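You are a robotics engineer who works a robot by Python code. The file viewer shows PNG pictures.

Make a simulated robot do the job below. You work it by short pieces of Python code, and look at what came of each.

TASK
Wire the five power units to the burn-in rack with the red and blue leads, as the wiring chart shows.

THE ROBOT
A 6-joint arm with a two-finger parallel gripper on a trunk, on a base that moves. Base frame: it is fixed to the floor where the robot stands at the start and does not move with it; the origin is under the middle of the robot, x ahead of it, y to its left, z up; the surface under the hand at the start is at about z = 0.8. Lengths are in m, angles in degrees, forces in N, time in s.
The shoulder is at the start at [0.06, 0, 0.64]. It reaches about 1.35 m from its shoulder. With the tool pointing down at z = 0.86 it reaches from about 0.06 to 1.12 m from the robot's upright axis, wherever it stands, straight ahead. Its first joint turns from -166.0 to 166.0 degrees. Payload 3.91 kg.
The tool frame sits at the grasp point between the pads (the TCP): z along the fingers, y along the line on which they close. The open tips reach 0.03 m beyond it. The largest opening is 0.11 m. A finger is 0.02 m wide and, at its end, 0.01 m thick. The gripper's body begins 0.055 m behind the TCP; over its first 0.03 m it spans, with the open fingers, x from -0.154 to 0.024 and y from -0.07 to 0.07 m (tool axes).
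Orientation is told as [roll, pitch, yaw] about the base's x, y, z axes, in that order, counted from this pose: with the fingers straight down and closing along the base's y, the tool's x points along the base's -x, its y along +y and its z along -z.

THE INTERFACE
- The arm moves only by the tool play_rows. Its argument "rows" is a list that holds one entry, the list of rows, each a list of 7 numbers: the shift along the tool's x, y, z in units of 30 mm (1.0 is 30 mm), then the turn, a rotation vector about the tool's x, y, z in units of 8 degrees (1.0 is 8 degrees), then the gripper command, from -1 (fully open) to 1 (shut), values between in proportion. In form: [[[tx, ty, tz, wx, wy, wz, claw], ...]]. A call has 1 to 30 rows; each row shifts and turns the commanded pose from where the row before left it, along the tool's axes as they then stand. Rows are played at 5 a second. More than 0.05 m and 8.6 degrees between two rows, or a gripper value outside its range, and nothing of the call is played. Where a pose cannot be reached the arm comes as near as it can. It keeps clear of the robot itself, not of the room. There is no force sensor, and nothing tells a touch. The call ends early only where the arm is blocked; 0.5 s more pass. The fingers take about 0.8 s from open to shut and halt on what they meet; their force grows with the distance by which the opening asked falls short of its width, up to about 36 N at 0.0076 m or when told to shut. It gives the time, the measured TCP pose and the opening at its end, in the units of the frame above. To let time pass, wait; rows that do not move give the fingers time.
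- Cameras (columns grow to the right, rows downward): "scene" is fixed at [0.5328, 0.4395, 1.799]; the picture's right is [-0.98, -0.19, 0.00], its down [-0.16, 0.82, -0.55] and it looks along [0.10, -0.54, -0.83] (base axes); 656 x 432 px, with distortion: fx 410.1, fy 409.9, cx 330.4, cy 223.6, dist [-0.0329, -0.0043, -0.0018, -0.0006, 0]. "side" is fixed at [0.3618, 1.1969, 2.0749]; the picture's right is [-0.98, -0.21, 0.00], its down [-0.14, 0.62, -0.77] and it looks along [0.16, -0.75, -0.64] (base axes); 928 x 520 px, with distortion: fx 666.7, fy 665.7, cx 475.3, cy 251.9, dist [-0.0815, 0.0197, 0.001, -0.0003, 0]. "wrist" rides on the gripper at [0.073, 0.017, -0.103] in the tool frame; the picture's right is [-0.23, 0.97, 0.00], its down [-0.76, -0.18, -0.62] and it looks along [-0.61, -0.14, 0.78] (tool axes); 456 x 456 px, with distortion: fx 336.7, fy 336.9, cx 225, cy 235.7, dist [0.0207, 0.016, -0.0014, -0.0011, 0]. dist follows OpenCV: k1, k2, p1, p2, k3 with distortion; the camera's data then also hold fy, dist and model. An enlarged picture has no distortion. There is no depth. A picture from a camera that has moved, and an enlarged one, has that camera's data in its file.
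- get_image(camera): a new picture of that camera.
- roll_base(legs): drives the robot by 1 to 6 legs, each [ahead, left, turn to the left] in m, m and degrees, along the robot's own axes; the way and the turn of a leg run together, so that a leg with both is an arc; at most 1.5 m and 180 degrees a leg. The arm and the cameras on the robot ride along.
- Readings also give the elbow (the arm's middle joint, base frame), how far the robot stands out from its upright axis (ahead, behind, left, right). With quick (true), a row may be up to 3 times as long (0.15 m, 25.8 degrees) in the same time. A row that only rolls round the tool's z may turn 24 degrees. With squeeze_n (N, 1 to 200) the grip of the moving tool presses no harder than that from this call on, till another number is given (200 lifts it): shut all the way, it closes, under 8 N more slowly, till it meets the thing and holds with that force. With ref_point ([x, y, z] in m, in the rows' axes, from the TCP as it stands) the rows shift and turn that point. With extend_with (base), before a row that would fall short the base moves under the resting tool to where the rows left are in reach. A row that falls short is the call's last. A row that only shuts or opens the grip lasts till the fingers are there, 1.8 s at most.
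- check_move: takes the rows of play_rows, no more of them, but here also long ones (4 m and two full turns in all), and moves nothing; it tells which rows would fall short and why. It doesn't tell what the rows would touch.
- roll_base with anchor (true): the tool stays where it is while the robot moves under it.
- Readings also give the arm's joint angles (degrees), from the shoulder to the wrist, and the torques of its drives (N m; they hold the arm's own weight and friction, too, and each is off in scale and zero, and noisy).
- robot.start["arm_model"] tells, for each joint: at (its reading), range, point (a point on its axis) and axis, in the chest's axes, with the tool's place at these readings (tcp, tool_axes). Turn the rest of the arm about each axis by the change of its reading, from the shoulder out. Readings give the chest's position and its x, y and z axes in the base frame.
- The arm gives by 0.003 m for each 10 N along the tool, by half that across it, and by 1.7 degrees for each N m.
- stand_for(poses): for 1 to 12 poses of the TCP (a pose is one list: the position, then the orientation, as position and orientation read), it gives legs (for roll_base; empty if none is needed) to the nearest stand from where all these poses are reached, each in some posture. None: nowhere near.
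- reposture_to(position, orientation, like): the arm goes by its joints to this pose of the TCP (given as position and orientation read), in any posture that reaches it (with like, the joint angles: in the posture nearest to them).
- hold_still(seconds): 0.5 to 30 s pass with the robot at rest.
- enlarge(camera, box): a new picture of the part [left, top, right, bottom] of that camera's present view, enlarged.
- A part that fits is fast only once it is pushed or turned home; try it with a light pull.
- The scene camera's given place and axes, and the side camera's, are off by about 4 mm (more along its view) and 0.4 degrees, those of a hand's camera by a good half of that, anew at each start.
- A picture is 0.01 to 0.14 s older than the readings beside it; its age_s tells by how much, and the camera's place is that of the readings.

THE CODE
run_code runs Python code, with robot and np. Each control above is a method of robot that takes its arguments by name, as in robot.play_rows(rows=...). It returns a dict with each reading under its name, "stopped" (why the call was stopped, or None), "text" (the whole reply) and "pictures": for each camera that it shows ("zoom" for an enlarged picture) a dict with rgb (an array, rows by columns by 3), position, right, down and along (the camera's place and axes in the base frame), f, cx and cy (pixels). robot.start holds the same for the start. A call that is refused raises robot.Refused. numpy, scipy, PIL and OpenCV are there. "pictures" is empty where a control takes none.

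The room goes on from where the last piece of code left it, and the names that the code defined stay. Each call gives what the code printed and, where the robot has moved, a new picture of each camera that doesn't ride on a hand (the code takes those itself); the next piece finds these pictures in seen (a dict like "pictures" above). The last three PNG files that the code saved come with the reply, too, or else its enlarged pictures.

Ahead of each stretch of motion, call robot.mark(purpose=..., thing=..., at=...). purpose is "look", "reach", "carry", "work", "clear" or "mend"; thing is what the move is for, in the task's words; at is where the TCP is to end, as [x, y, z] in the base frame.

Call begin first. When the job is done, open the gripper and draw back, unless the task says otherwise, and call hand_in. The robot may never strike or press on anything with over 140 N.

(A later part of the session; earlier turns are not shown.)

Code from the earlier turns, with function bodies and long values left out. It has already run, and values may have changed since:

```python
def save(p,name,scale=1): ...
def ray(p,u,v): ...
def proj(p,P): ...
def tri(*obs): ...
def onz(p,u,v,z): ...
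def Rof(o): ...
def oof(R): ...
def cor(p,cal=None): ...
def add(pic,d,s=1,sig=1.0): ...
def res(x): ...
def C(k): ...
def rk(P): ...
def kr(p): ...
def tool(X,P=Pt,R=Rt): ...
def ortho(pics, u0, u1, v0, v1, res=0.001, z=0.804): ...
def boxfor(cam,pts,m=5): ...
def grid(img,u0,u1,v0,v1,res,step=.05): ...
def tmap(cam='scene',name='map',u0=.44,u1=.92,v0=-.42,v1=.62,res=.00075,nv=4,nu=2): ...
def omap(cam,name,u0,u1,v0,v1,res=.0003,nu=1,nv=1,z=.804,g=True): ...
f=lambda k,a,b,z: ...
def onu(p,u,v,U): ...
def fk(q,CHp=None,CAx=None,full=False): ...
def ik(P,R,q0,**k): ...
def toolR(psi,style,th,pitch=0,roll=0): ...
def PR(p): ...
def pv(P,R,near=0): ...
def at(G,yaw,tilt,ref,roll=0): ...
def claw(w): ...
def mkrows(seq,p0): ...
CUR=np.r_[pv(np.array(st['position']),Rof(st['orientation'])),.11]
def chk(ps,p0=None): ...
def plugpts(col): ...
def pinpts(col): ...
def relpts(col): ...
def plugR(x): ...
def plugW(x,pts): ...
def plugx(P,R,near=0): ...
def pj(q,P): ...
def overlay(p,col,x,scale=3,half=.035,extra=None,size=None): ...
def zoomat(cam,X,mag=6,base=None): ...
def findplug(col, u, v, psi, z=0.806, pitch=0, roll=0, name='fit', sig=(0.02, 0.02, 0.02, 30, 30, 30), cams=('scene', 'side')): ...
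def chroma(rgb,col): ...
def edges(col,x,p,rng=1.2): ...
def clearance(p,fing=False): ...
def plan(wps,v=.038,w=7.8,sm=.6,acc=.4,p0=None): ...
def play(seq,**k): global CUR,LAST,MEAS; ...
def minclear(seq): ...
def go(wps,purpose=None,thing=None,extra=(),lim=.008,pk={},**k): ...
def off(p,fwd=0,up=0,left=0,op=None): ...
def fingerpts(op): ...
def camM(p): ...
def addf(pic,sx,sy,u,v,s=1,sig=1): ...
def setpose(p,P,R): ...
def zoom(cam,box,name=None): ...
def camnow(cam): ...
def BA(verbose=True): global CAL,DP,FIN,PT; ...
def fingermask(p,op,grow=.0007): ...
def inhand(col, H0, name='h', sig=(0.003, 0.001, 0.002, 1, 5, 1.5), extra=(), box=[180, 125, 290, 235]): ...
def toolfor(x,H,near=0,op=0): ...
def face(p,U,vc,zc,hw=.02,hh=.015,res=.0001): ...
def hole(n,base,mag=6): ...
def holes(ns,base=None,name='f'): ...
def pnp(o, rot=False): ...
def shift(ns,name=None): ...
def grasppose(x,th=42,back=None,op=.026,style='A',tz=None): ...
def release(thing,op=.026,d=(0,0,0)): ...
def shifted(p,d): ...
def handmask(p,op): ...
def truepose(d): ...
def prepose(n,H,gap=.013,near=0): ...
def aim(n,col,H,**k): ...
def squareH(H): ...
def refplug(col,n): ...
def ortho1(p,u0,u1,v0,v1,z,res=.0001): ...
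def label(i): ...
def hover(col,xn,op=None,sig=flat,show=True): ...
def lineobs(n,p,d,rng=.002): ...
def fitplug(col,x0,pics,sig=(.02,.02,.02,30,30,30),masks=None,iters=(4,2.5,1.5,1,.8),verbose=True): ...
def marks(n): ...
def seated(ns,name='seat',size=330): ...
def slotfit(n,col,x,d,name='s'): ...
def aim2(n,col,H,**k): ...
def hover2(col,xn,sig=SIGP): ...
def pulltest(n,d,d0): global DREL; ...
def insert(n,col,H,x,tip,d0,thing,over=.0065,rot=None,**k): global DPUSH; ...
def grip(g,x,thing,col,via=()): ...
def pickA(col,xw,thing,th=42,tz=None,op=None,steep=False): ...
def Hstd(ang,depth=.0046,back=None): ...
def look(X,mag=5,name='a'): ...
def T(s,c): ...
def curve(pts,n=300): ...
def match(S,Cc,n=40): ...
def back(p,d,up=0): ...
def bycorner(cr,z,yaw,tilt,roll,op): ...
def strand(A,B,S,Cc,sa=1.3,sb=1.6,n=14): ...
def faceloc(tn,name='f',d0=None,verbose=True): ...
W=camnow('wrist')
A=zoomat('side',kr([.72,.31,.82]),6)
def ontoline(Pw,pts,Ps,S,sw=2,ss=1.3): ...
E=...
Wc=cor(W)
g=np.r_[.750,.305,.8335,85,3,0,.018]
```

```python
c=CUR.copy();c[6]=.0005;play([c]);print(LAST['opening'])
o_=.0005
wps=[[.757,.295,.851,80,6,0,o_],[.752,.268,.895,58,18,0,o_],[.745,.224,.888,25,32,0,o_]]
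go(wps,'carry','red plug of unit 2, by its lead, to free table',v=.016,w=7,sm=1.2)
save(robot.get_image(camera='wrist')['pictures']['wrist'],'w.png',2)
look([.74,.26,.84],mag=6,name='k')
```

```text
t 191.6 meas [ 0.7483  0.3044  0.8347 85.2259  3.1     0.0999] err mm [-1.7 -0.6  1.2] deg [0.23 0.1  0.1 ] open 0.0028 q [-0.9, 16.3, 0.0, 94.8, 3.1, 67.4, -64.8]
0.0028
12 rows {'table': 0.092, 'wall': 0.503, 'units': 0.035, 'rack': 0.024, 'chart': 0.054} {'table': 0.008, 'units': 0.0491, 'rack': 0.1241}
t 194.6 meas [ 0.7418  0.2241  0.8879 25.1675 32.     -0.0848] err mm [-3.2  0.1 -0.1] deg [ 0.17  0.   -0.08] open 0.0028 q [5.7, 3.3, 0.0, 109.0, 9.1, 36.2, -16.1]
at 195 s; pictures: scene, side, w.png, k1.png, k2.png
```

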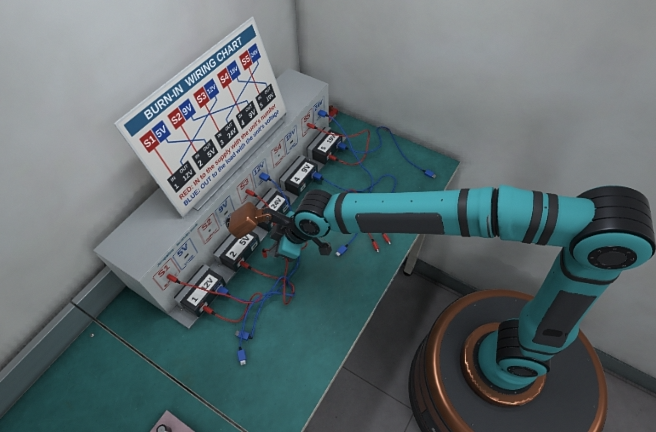

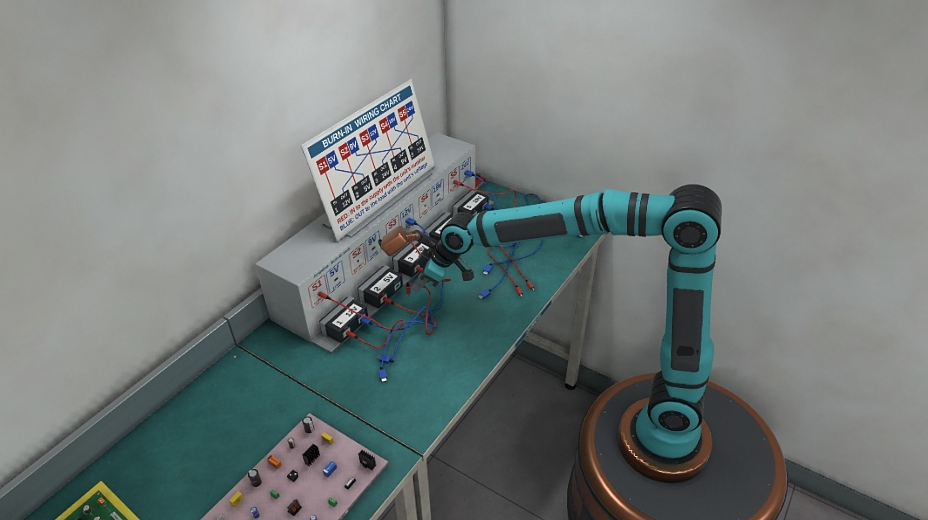

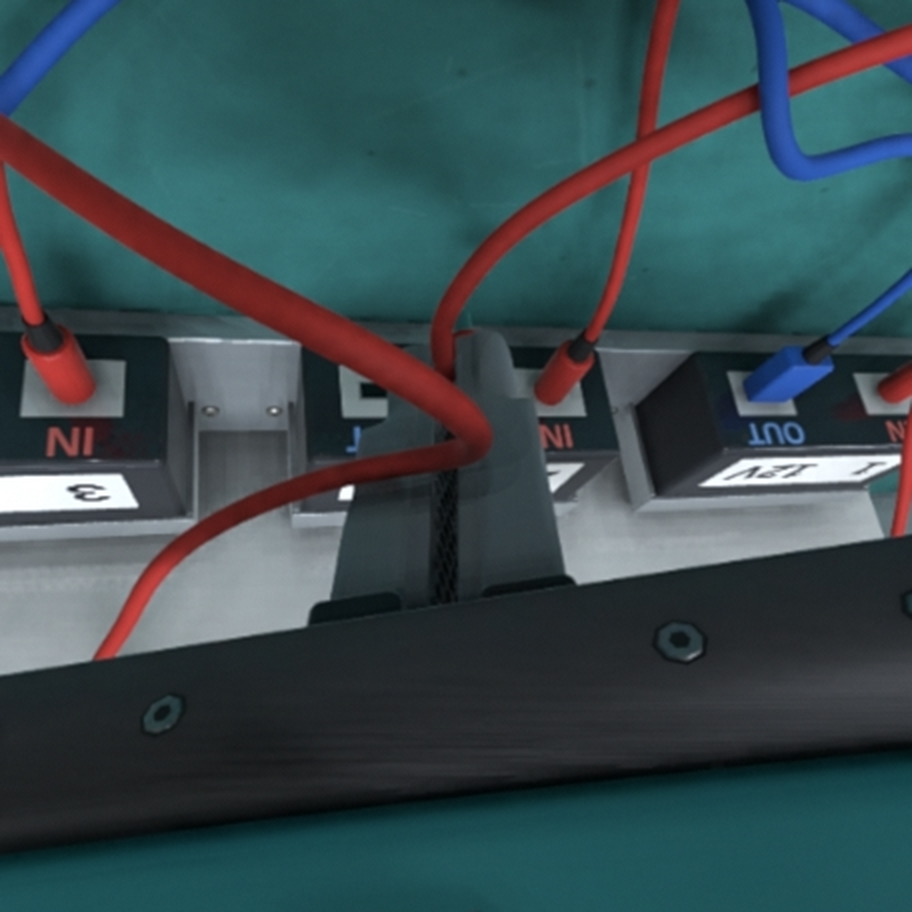

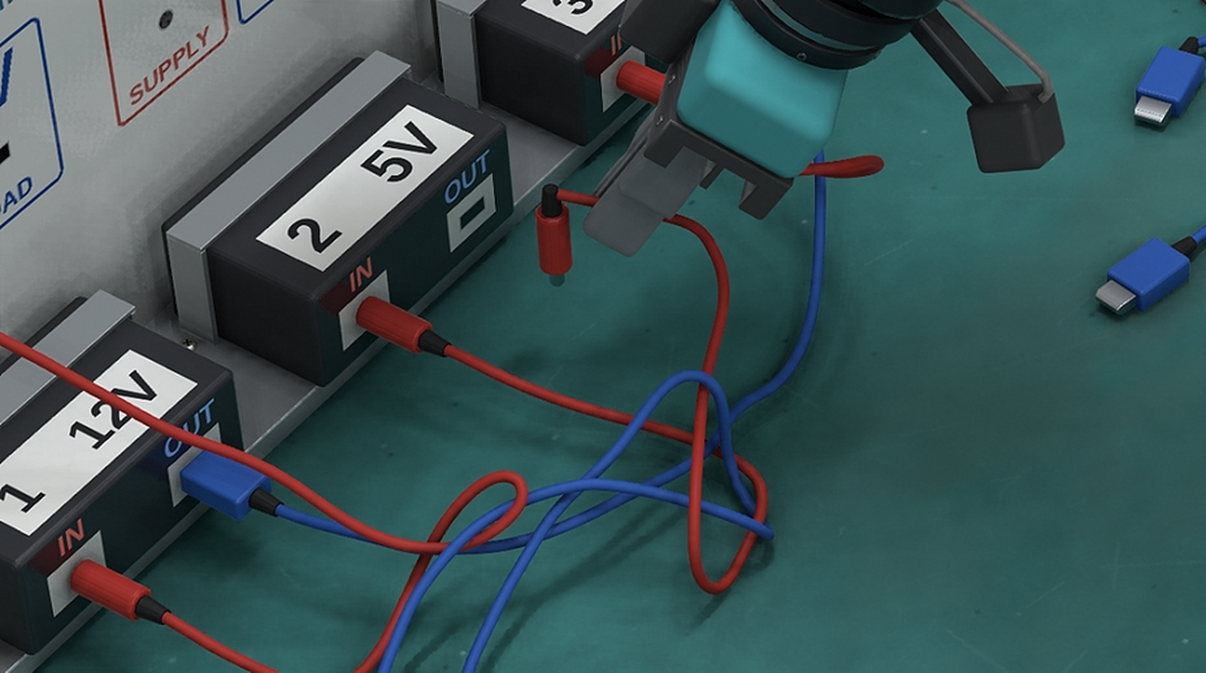

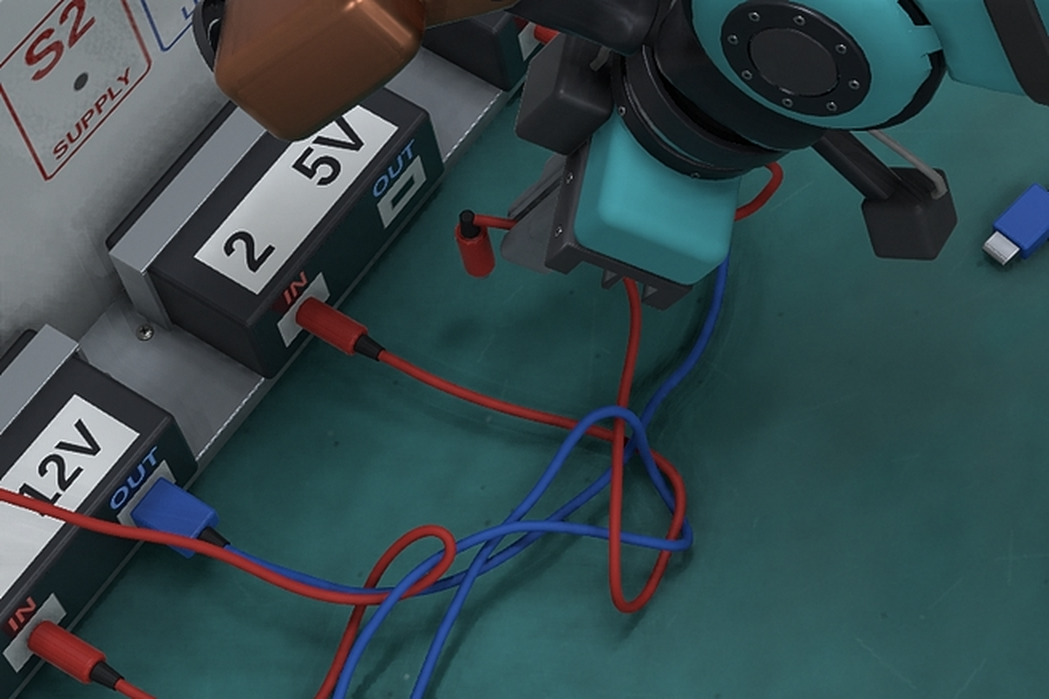

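```python
A=zoomat('side',kr([.74,.26,.84]),6);B=zoomat('scene',kr([.74,.26,.84]),4.5)
hg,e=tri((cor(A),550/1.3,190/1.3),(cor(B),467/1.6,215/1.6));print(rk(hg),e)
tp,e=tri((cor(A),555/1.3,265/1.3),(cor(B),480/1.6,268/1.6));print(rk(tp),e)
P,R=PR(CUR);ht=(hg+kr([.003,0,0])-P)@R;print('hinge in tool',ht)
def byhinge(h,yaw,tilt):
    p=np.r_[0.,0,0,yaw,tilt,0,o_];P,R=PR(p);p[:3]=np.array(h)-rk(R@ht);return p
tip0=np.r_[.786,.228];dirv=np.array([np.cos(np.radians(8)),np.sin(np.radians(8))])
wps=[byhinge([*tip0,.848],14,33)]+[byhinge([*(tip0-dirv*.046*np.sin(np.radians(a_))),.8015+.045*np.cos(np.radians(a_))],10,33) for a_ in(20,40,60)]
for w_ in wps: print(w_,clearance(w_,True)['table'],clearance(w_))
```

```text
[0.7767 0.2396 0.8738] [0.1, 0.1]
[0.7737 0.2433 0.8427] [0.4, 0.4]
hinge in tool [-0.0247 -0.0005  0.0322]
[ 0.7487  0.2193  0.8616 14.     33.      0.      0.0005] 0.030964962547868513 {'table': 0.09439886488656068, 'wall': 0.5180947636586813, 'units': 0.06978657479471762, 'rack': 0.043583102737562274, 'chart': 0.07119137659681284}
[ 0.7327  0.2197  0.8574 10.     33.      0.      0.0005] 0.02675113048323441 {'table': 0.09018503282192658, 'wall': 0.5269503526435954, 'units': 0.08739488349270619, 'rack': 0.06240053768107556, 'chart': 0.08800742393732269}
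[ 0.7189  0.2178  0.8495 10.     33.      0.      0.0005] 0.01893696248822252 {'table': 0.08237086482691469, 'wall': 0.5250248505593735, 'units': 0.10109554272316612, 'rack': 0.07610119691153538, 'chart': 0.09888686359833675}
[ 0.7088  0.2163  0.8376 10.     33.      0.      0.0005] 0.006964962547868492 {'table': 0.07039886488656066, 'wall': 0.5235956905407935, 'units': 0.10400360679765797, 'rack': 0.08627019883618248, 'chart': 0.105188014659291}
at 195 s; pictures: 839_zoom.png, 840_zoom.png
```

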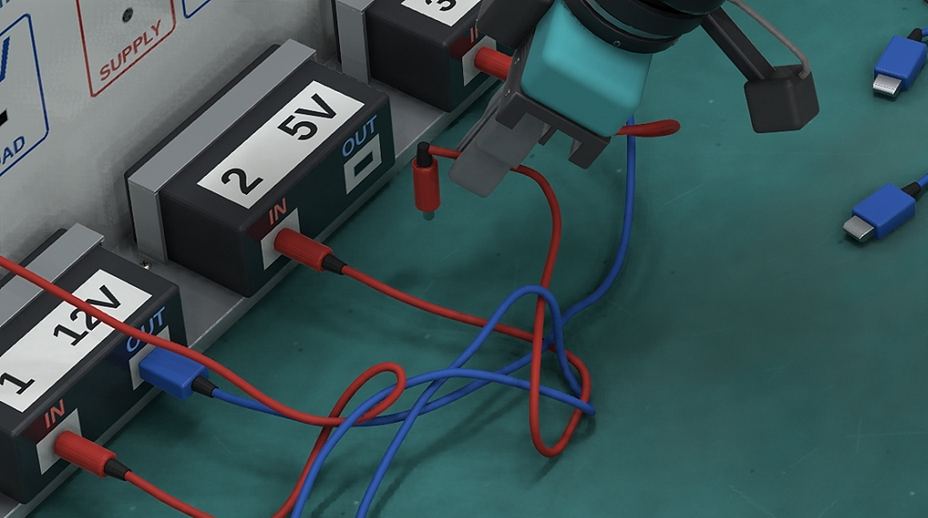

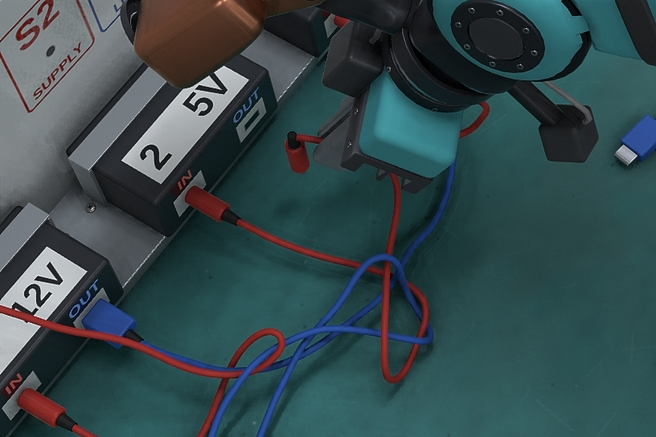

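```python
tip0=np.r_[.780,.232]
wps=[byhinge([.783,.230,.8445],14,33)]+[byhinge([*(tip0-dirv*.045*np.sin(np.radians(a_))),.8005+.0445*np.cos(np.radians(a_))],10,33) for a_ in(15,30,45,62)]
seq=np.vstack([plan(wps[:1],v=.016),plan(wps[1:],v=.011,p0=wps[0],sm=.4)]);print(len(seq),minclear(seq))
robot.mark(purpose='carry',thing='red plug of unit 2: lay it down',at=[float(q) for q in kr(seq[-1][:3])]);play(seq)
look([.74,.24,.82],mag=6,name='k')
```

```text
11 ({'table': 0.068, 'wall': 0.506, 'units': 0.071, 'rack': 0.041, 'chart': 0.073}, {'table': 0.0044, 'units': 0.0518, 'rack': 0.1268})
t 197.3 meas [ 0.7016  0.2189  0.8344 10.0662 32.9    -0.084 ] err mm [-1.3 -1.4 -0.6] deg [ 0.07 -0.1  -0.08] open 0.0028 q [2.1, 1.2, 0.0, 117.5, -9.5, 28.9, 15.4]
at 197 s; pictures: scene, side, k1.png, k2.png
```

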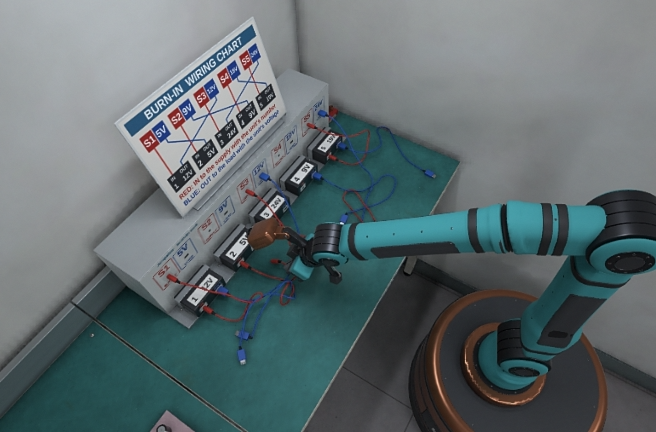

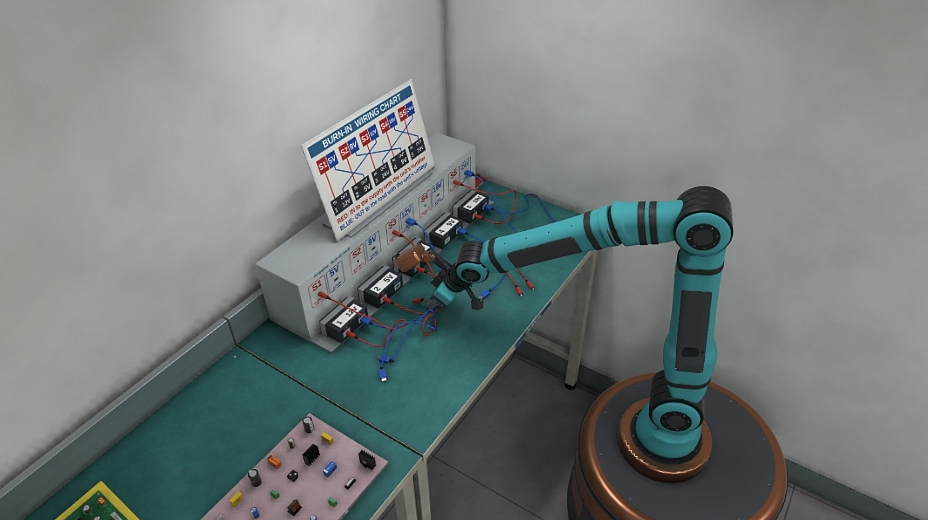

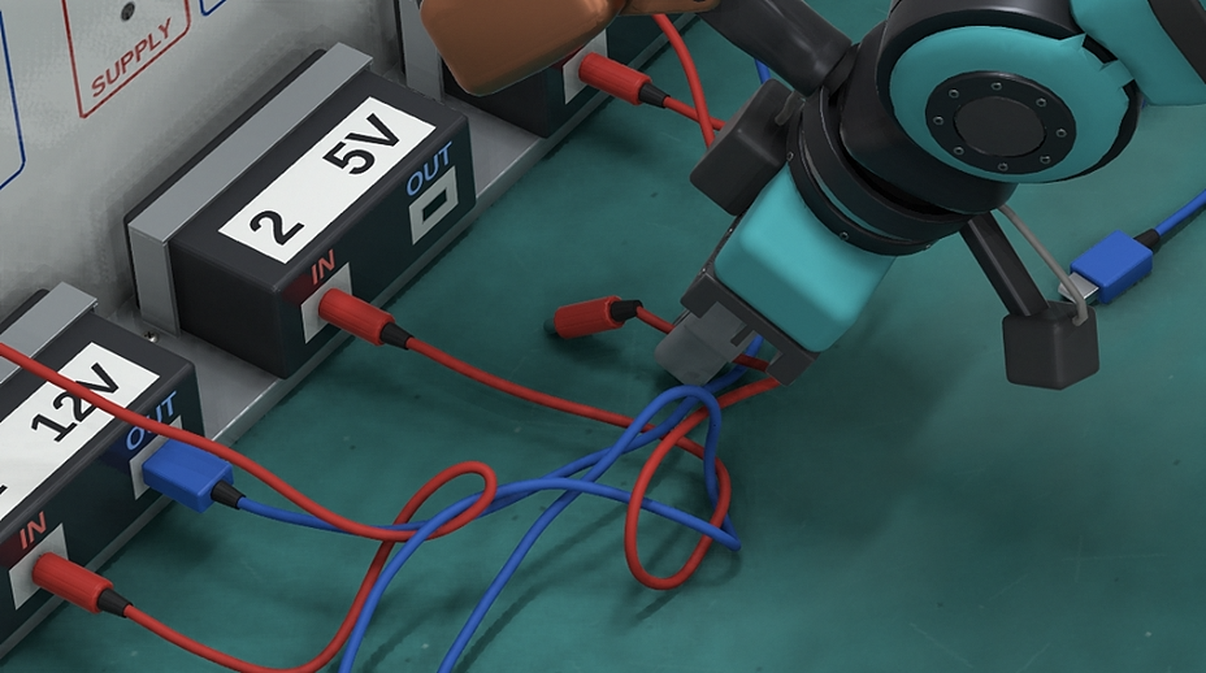

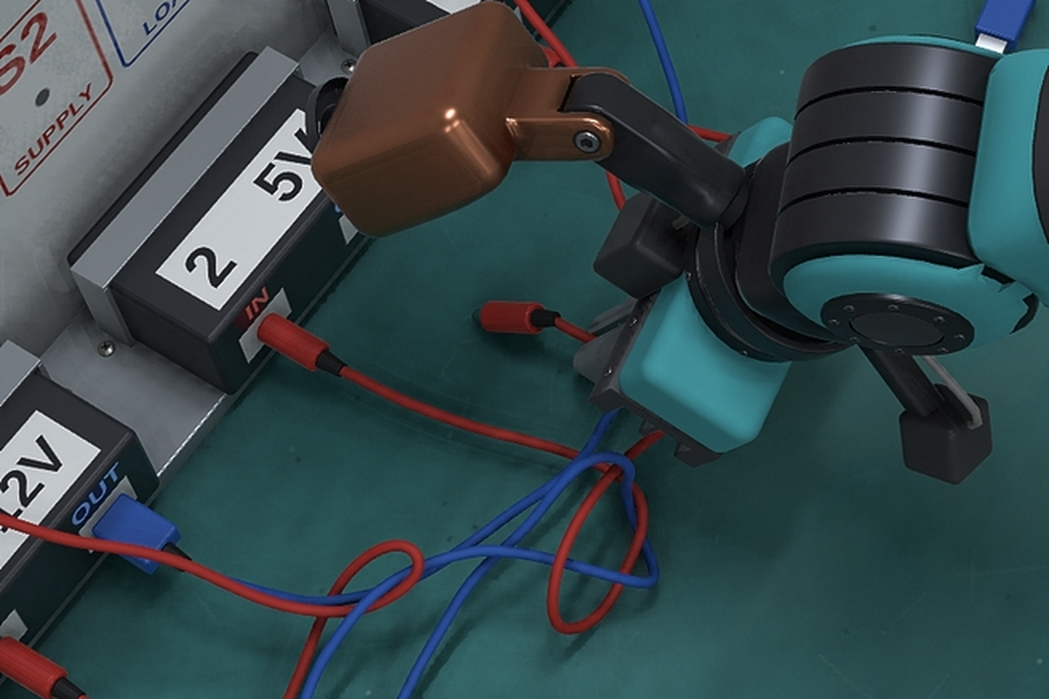

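```python
release('red lead of unit 2',op=.026)
x,im,pics=findplug('red',.757,.232,18,z=.806)
save(robot.get_image(camera='wrist')['pictures']['wrist'],'w.png',2)
```

```text
t 197.8 meas [ 0.7016  0.2185  0.8342 10.1663 32.8    -0.0841] err mm [-1.3 -1.9 -0.8] deg [ 0.17 -0.2  -0.08] open 0.0256 q [2.1, 1.2, 0.0, 117.5, -9.5, 28.9, 15.4]
red [ 0.7704  0.2309  0.8051 16.6426 -0.2784 -0.    ] n [83, 83] med 0.26
at 198 s; pictures: scene, side, fit.png, w.png
```

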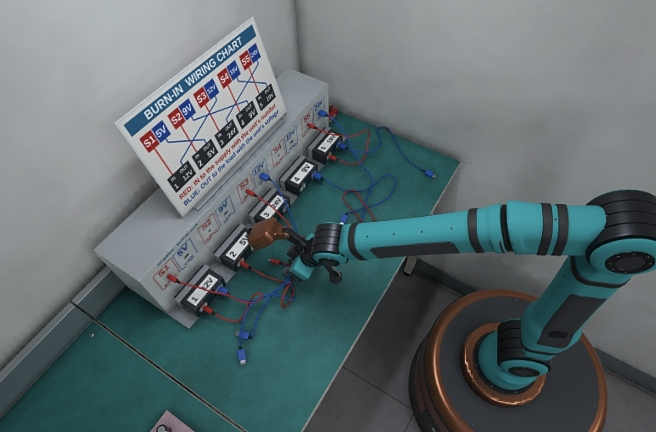

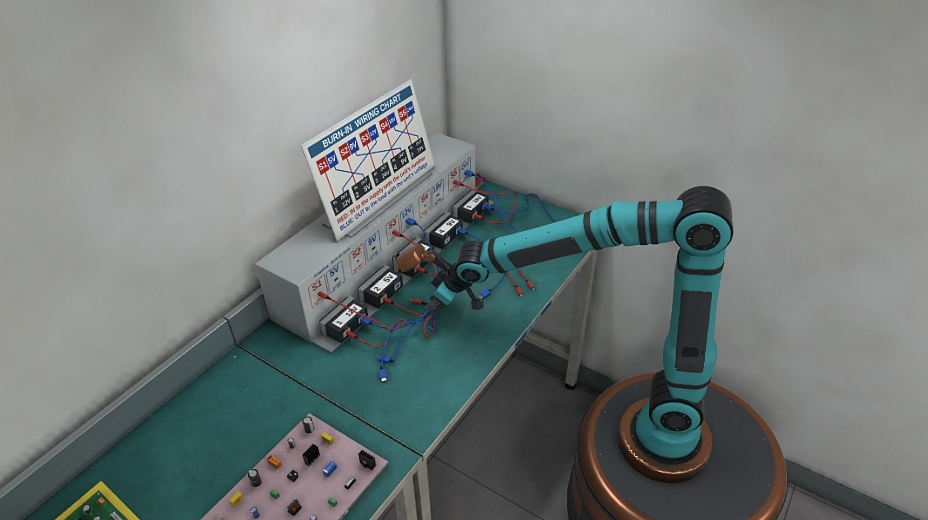

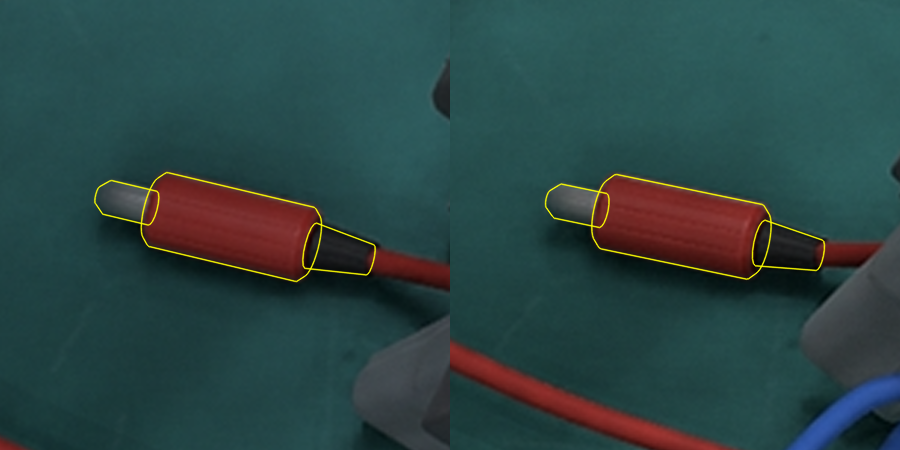

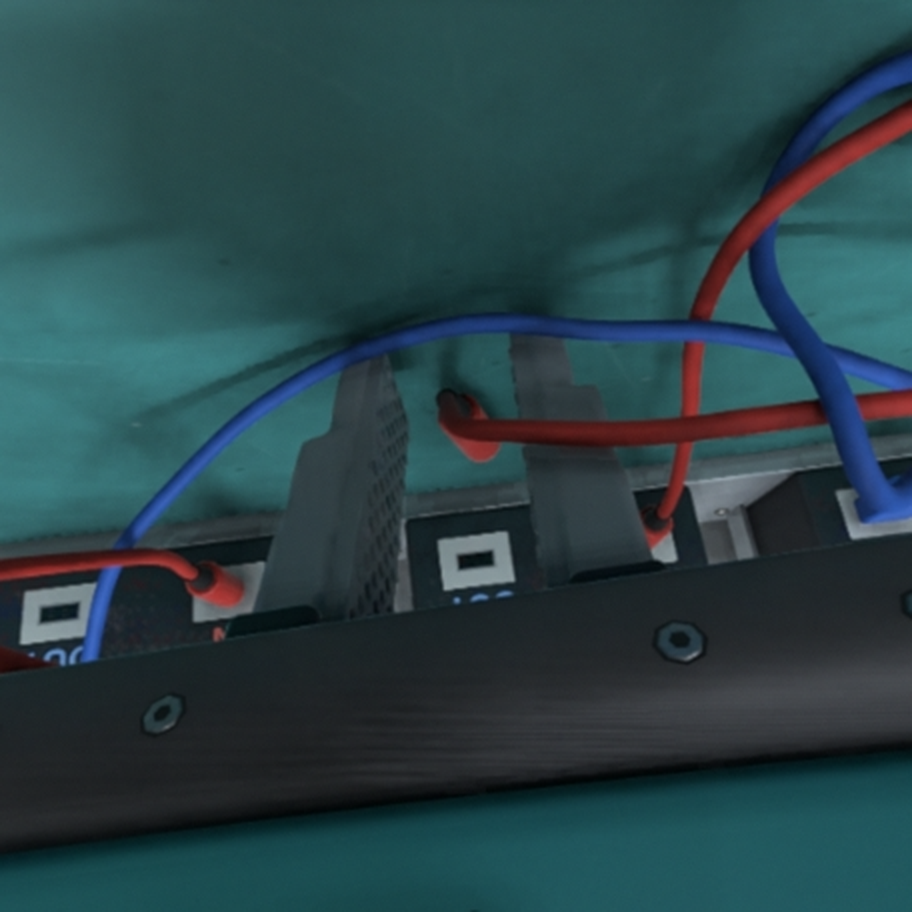

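```python
xn=np.r_[x[:4],0,0];g=grasppose(xn,42,op=.026);print(g)
go([off(g,-.012,.008)],'reach','free red plug of unit 2',v=.014,w=8.3)
xw=hover2('red',xn)
```

```text
[ 0.7412  0.2222  0.8285 16.6426 42.      0.      0.026 ]
4 rows {'table': 0.05, 'wall': 0.503, 'units': 0.095, 'rack': 0.084, 'chart': 0.107} {'table': 0.0048, 'units': 0.0614, 'rack': 0.1364}
t 199.1 meas [ 0.7281  0.2177  0.8367 16.7875 42.1     0.0742] err mm [-1.6 -1.1  0.2] deg [0.14 0.1  0.07] open 0.0257 q [4.3, 1.8, 0.0, 118.9, 0.9, 17.0, -1.2]
red [ 0.7725  0.228   0.8091 13.3978  2.7106 -0.    ] n [22] med 0.66
at 199 s; pictures: scene, side, h.png
```

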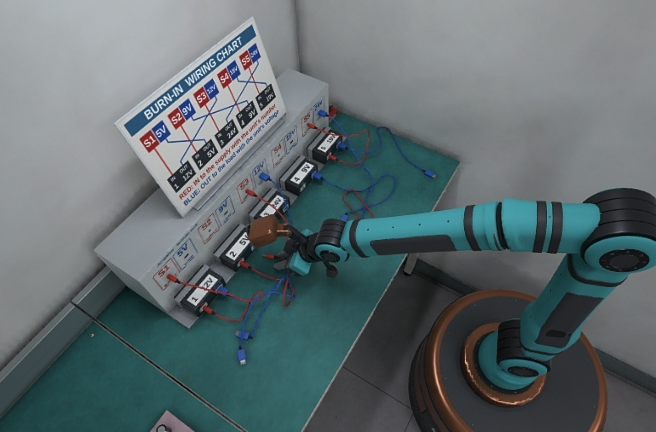

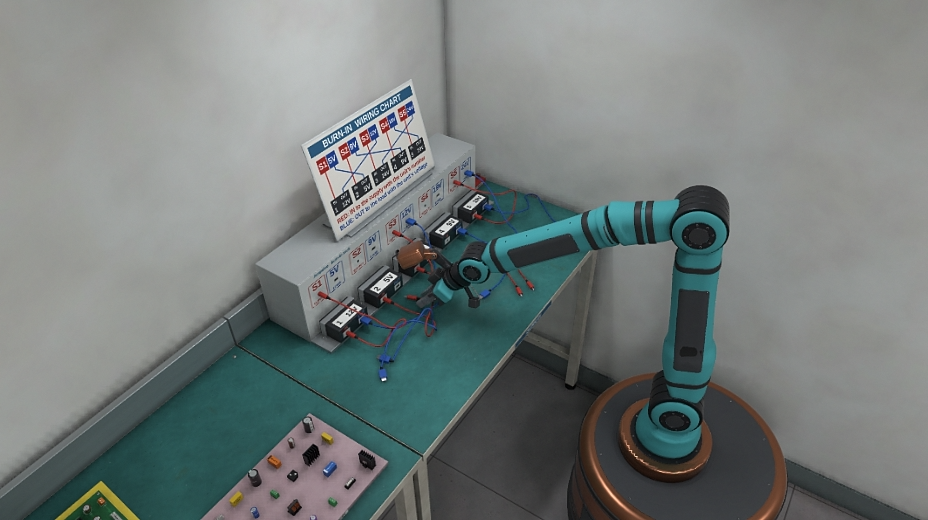

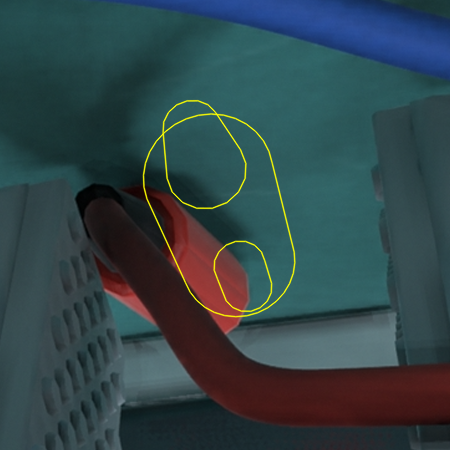

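```python
save(robot.get_image(camera='wrist')['pictures']['wrist'],'w.png',2)
look([.76,.23,.81],mag=6,name='k')
```

```text
at 199 s; pictures: w.png, k1.png, k2.png
```

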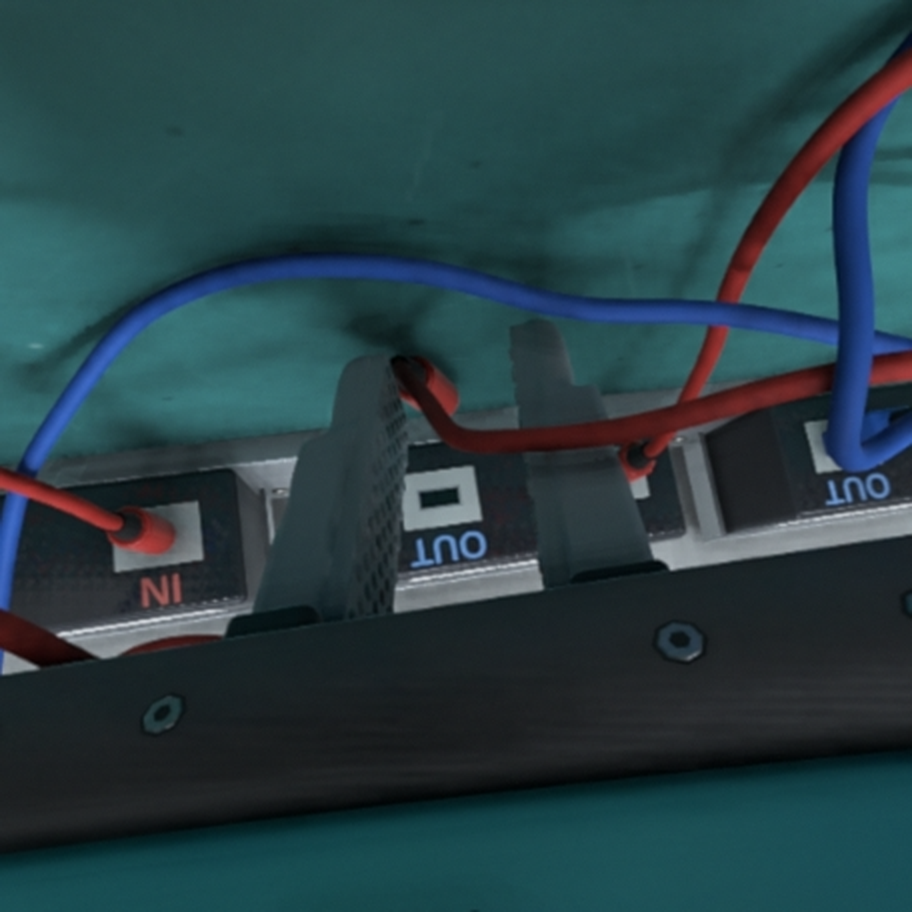

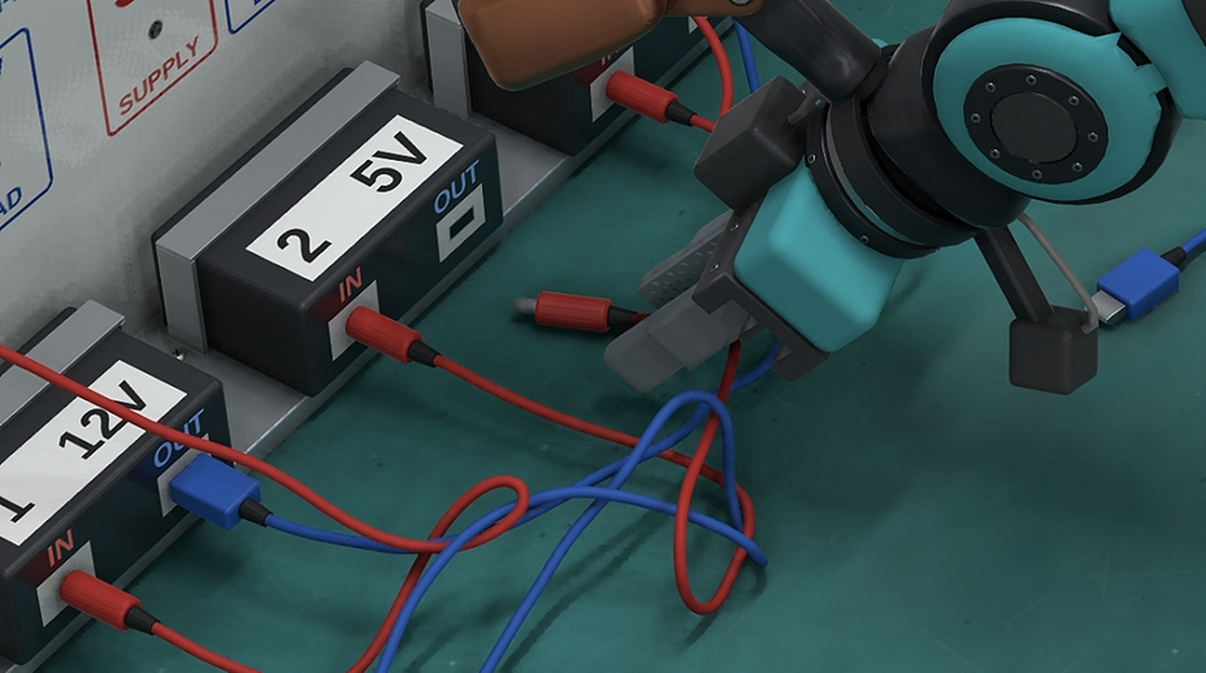

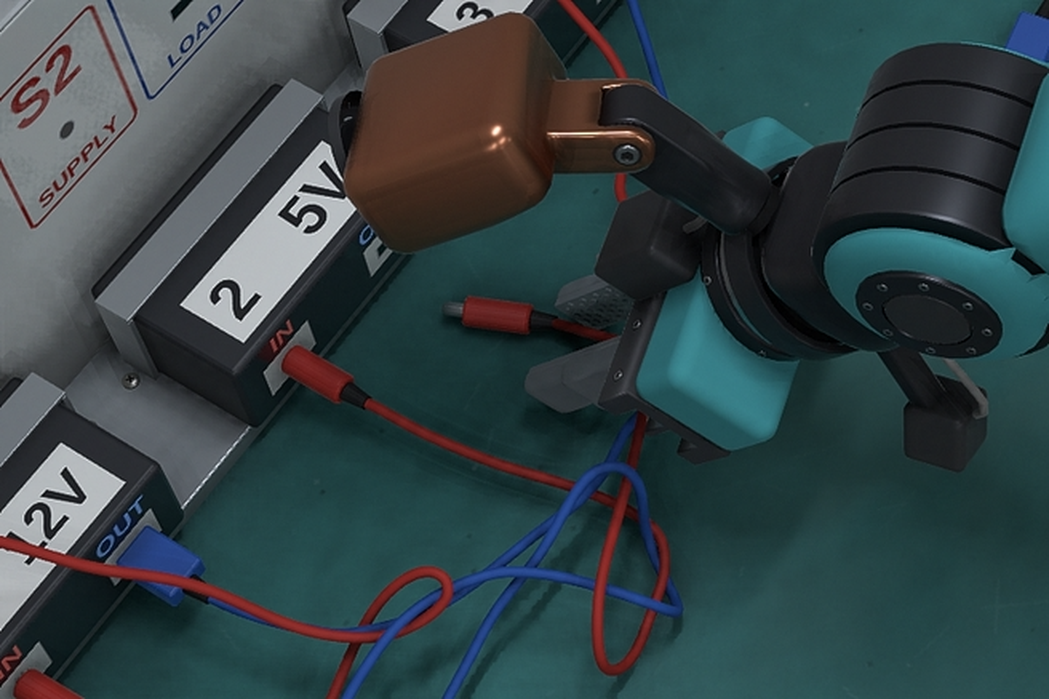

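```python
x,im,pics=findplug('red',.778,.229,20,z=.806)
xn=np.r_[x[:4],0,0];g=grasppose(xn,42,op=.026);print(g)
c=CUR.copy()
go([off(c,-.001,.014),off(g,-.006,.024),off(g,-.002,.014)],'reach','free red plug of unit 2',v=.012,w=8.3,sm=.6)
x,im,pics=findplug('red',x[0]-.013,x[1]-.004,x[3],z=.806)
xn=np.r_[x[:4],0,0];xw=hover2('red',xn)
```

```text
red [ 0.7923  0.2272  0.8048 23.1868  0.5284 -0.    ] n [84, 84] med 0.24
[ 0.7643  0.2152  0.8285 23.1868 42.      0.      0.026 ]
6 rows {'table': 0.054, 'wall': 0.483, 'units': 0.055, 'rack': 0.048, 'chart': 0.074} {'table': 0.0118, 'units': 0.0272, 'rack': 0.1022}
t 200.8 meas [ 0.7599  0.215   0.8432 23.3864 42.1002 -0.1484] err mm [-2.6  0.6  0.7] deg [ 0.2   0.1  -0.15] open 0.0257 q [7.1, 4.5, 0.0, 115.2, 19.6, 19.5, -26.0]
red [ 0.7935  0.2247  0.8049 26.8267  2.9116 -0.    ] n [36, 10] med 0.4
red [ 0.7949  0.2241  0.8062 22.7829  0.2201  0.    ] n [59] med 0.2
at 201 s; pictures: scene, side, fit.png, h.png
```

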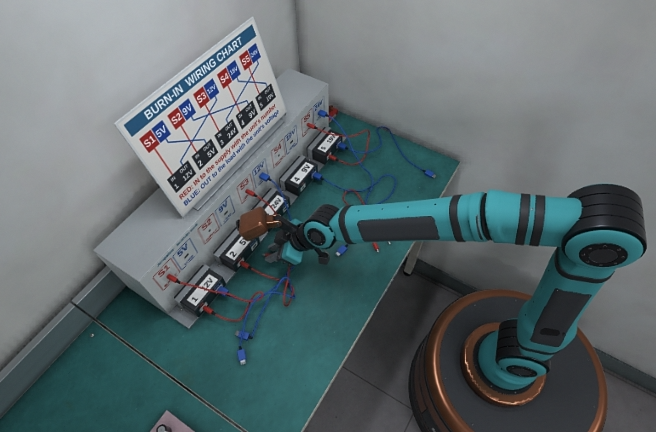

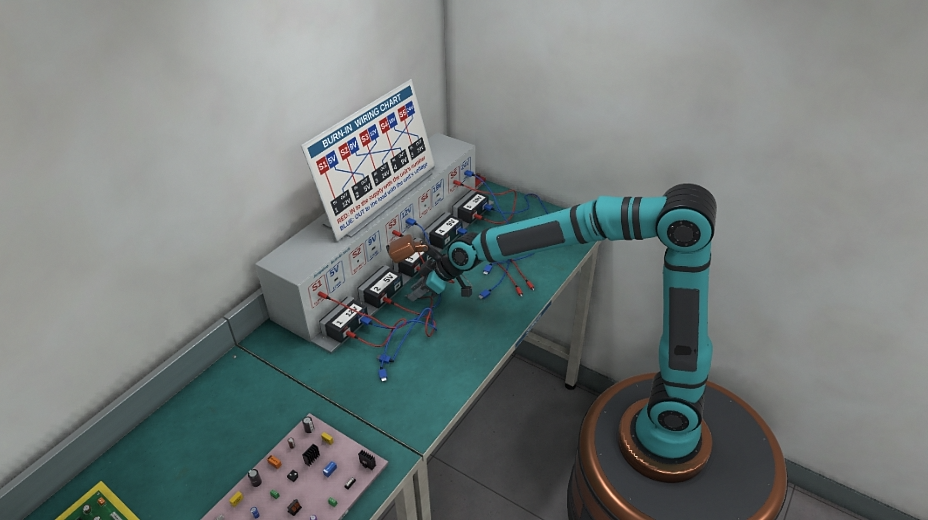

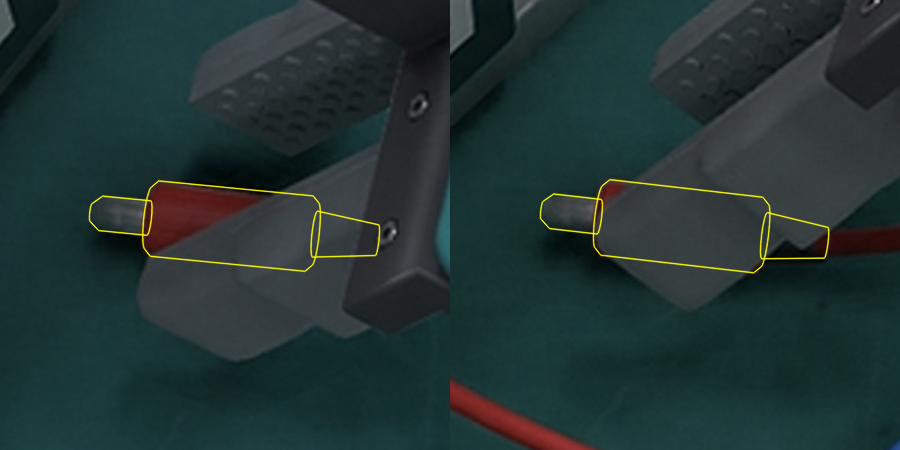

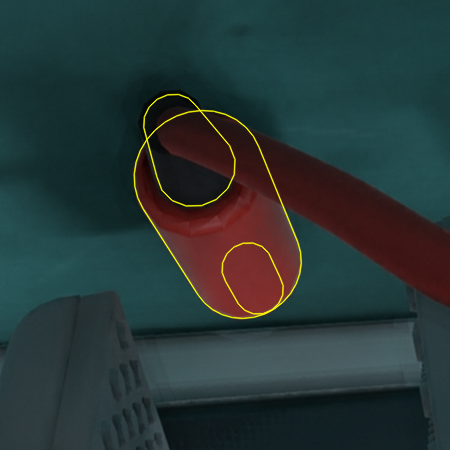

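```python
xw[4]=0
H=pickA('red',xw,'free red plug of unit 2',th=42,tz=.8001)
pre=prepose('S2',H,gap=.012);c=CUR.copy()
go([off(c,0,.045),[.785,.255,.935,8,42,0,0],off(pre,-.03,.002),pre],'carry','red lead of unit 2 to S2',v=.022,w=8.3,sm=1.2)
H,x,tip,d,o=aim2('S2','red',H)
look([.74,.30,.84],mag=5,name='k')
```

```text
({'table': 0.042, 'wall': 0.482, 'units': 0.051, 'rack': 0.044, 'chart': 0.066}, {'table': 0.0001, 'units': 0.023, 'rack': 0.098})
t 202.2 meas [ 0.7638  0.2107  0.8287 22.6869 41.9002 -0.1489] err mm [-2.9 -1.6 -0.4] deg [-0.1  -0.1  -0.15] open 0.0103 q [7.3, 5.4, 0.0, 115.5, 20.1, 18.4, -26.2]
11 rows {'table': 0.051, 'wall': 0.483, 'units': 0.051, 'rack': 0.042, 'chart': 0.031} {'table': 0.0085, 'units': 0.0213, 'rack': 0.0142}
t 204.8 meas [ 0.8535  0.2896  0.9517  0.322  42.2004  0.2222] err mm [-3.8  1.   0.1] deg [0.32 0.2  0.22] open 0.0103 q [-1.4, 11.9, 0.0, 93.8, -24.5, 36.4, 36.7]
hand shift mm [-3.87  1.3  -1.39] deg [ 0.21 -0.09  0.31] {'L1': 40, 'S2': 25, 'L2': 50} med 0.23
red [0.8878 0.289  0.9285 0.4816 0.3449 0.    ] n [36] med 0.34
in tool [-0.0072  0.0004  0.0376] axis [-0.7471  0.0084  0.6646] tilt 41.7
plug [0.8839 0.2904 0.9271 0.793  0.4369 0.2125] tip-socket mm [-6.86  1.97 -1.51]
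socket off model mm [ 0.  -0.2  0. ] score 670
tip-hole [-6.86  2.17 -1.51]
at 205 s; pictures: scene, side, s.png, k1.png, k2.png
```

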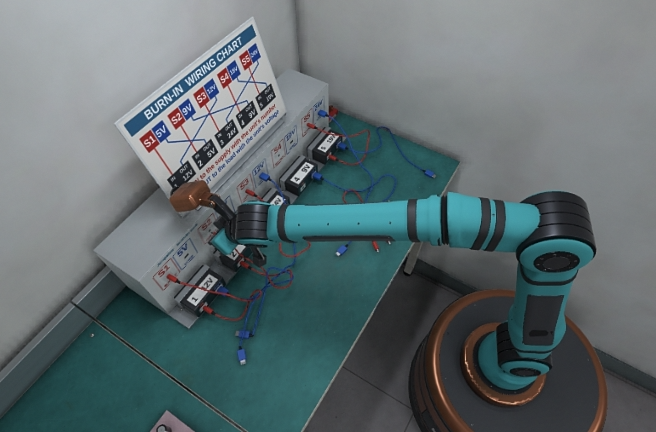

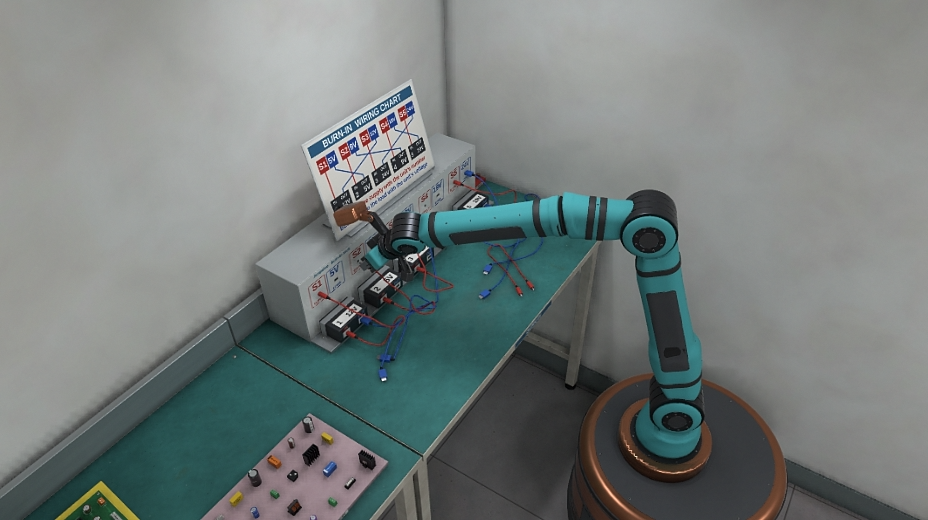

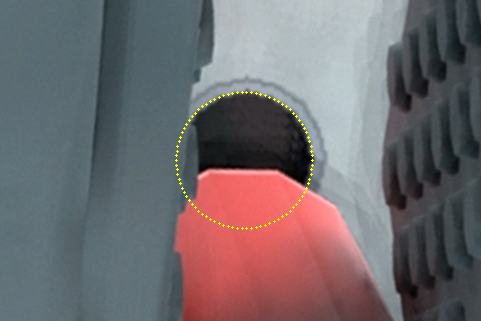

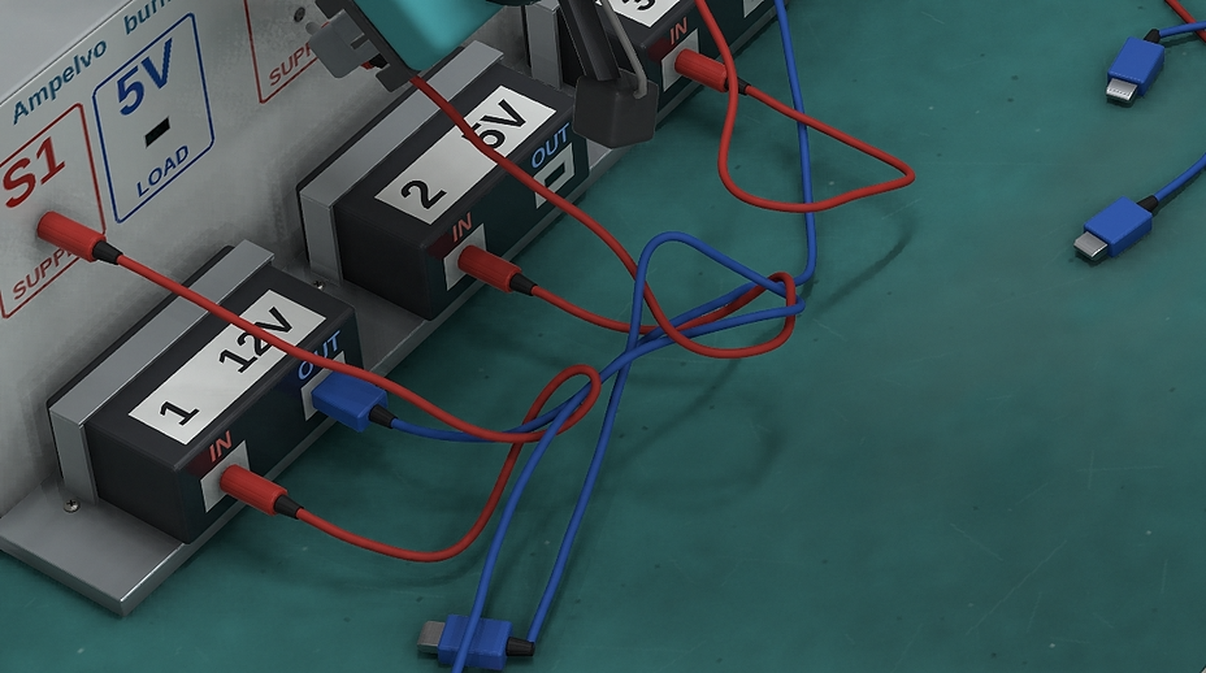

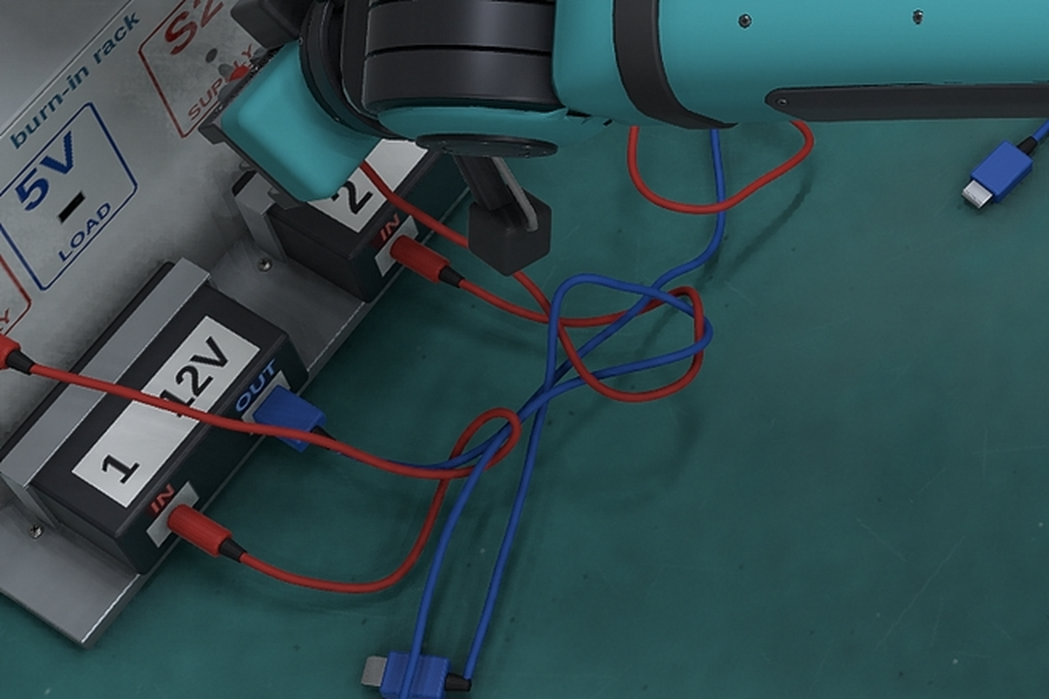

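```python
ok=insert('S2','red',H,x,tip-o*.5,d,'red plug into S2');print(ok)
omap('side','m1',.58,.86,.14,.56,res=.0004,nv=2)
look([.70,.42,.82],mag=6,name='k')
```

```text
t 206.2 meas [ 0.8673  0.2862  0.9534  0.4871 41.8007  0.2982] err mm [-5.9 -0.4  0.3] deg [ 0.49 -0.2   0.3 ] open 0.0103 q [-0.7, 13.2, 0.0, 91.9, -22.9, 37.0, 34.7]
lag 2.0 torque -2.19 before -0.95
t 207.1 meas [ 0.8689  0.287   0.954   0.1205 41.      0.    ] err mm [-10.8   0.5   0.9] deg [ 0.12 -1.    0.  ] open 0.0103 q [-0.7, 13.7, 0.0, 91.0, -22.3, 38.3, 34.1]
torque -4.75
hand shift mm [-10.82   1.81  -0.24] deg [-0.09  0.98  0.07] {'L1': 33, 'S2': 38, 'L2': 49} med 0.19
red [ 0.9102  0.2867  0.9298 -0.0864 -0.0145  0.    ] n [37] med 0.25
in tool [-0.0071  0.0001  0.0378] axis [-0.743  -0.0015  0.6693] tilt 42.0
plug [ 0.8994  0.2885  0.929  -0.022  -0.9943 -0.0865] tip-socket mm [ 8.59 -0.1   0.13]
gap at push 0.4
t 207.9 meas [ 0.8685  0.2869  0.9535  0.4538 41.8002  0.1491] err mm [-2.8  0.1 -0.2] deg [ 0.45 -0.2   0.15] open 0.0103 q [-0.8, 13.2, 0.0, 91.8, -23.0, 37.1, 34.8]
torque -0.86
hand shift mm [-2.47  1.42 -1.28] deg [0.05 0.18 0.3 ] {'L1': 34, 'S2': 39, 'L2': 51} med 0.24
hand moved -0.0, held back by 1.4
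True
at 208 s; pictures: scene, side, m1.png, k1.png, k2.png
```

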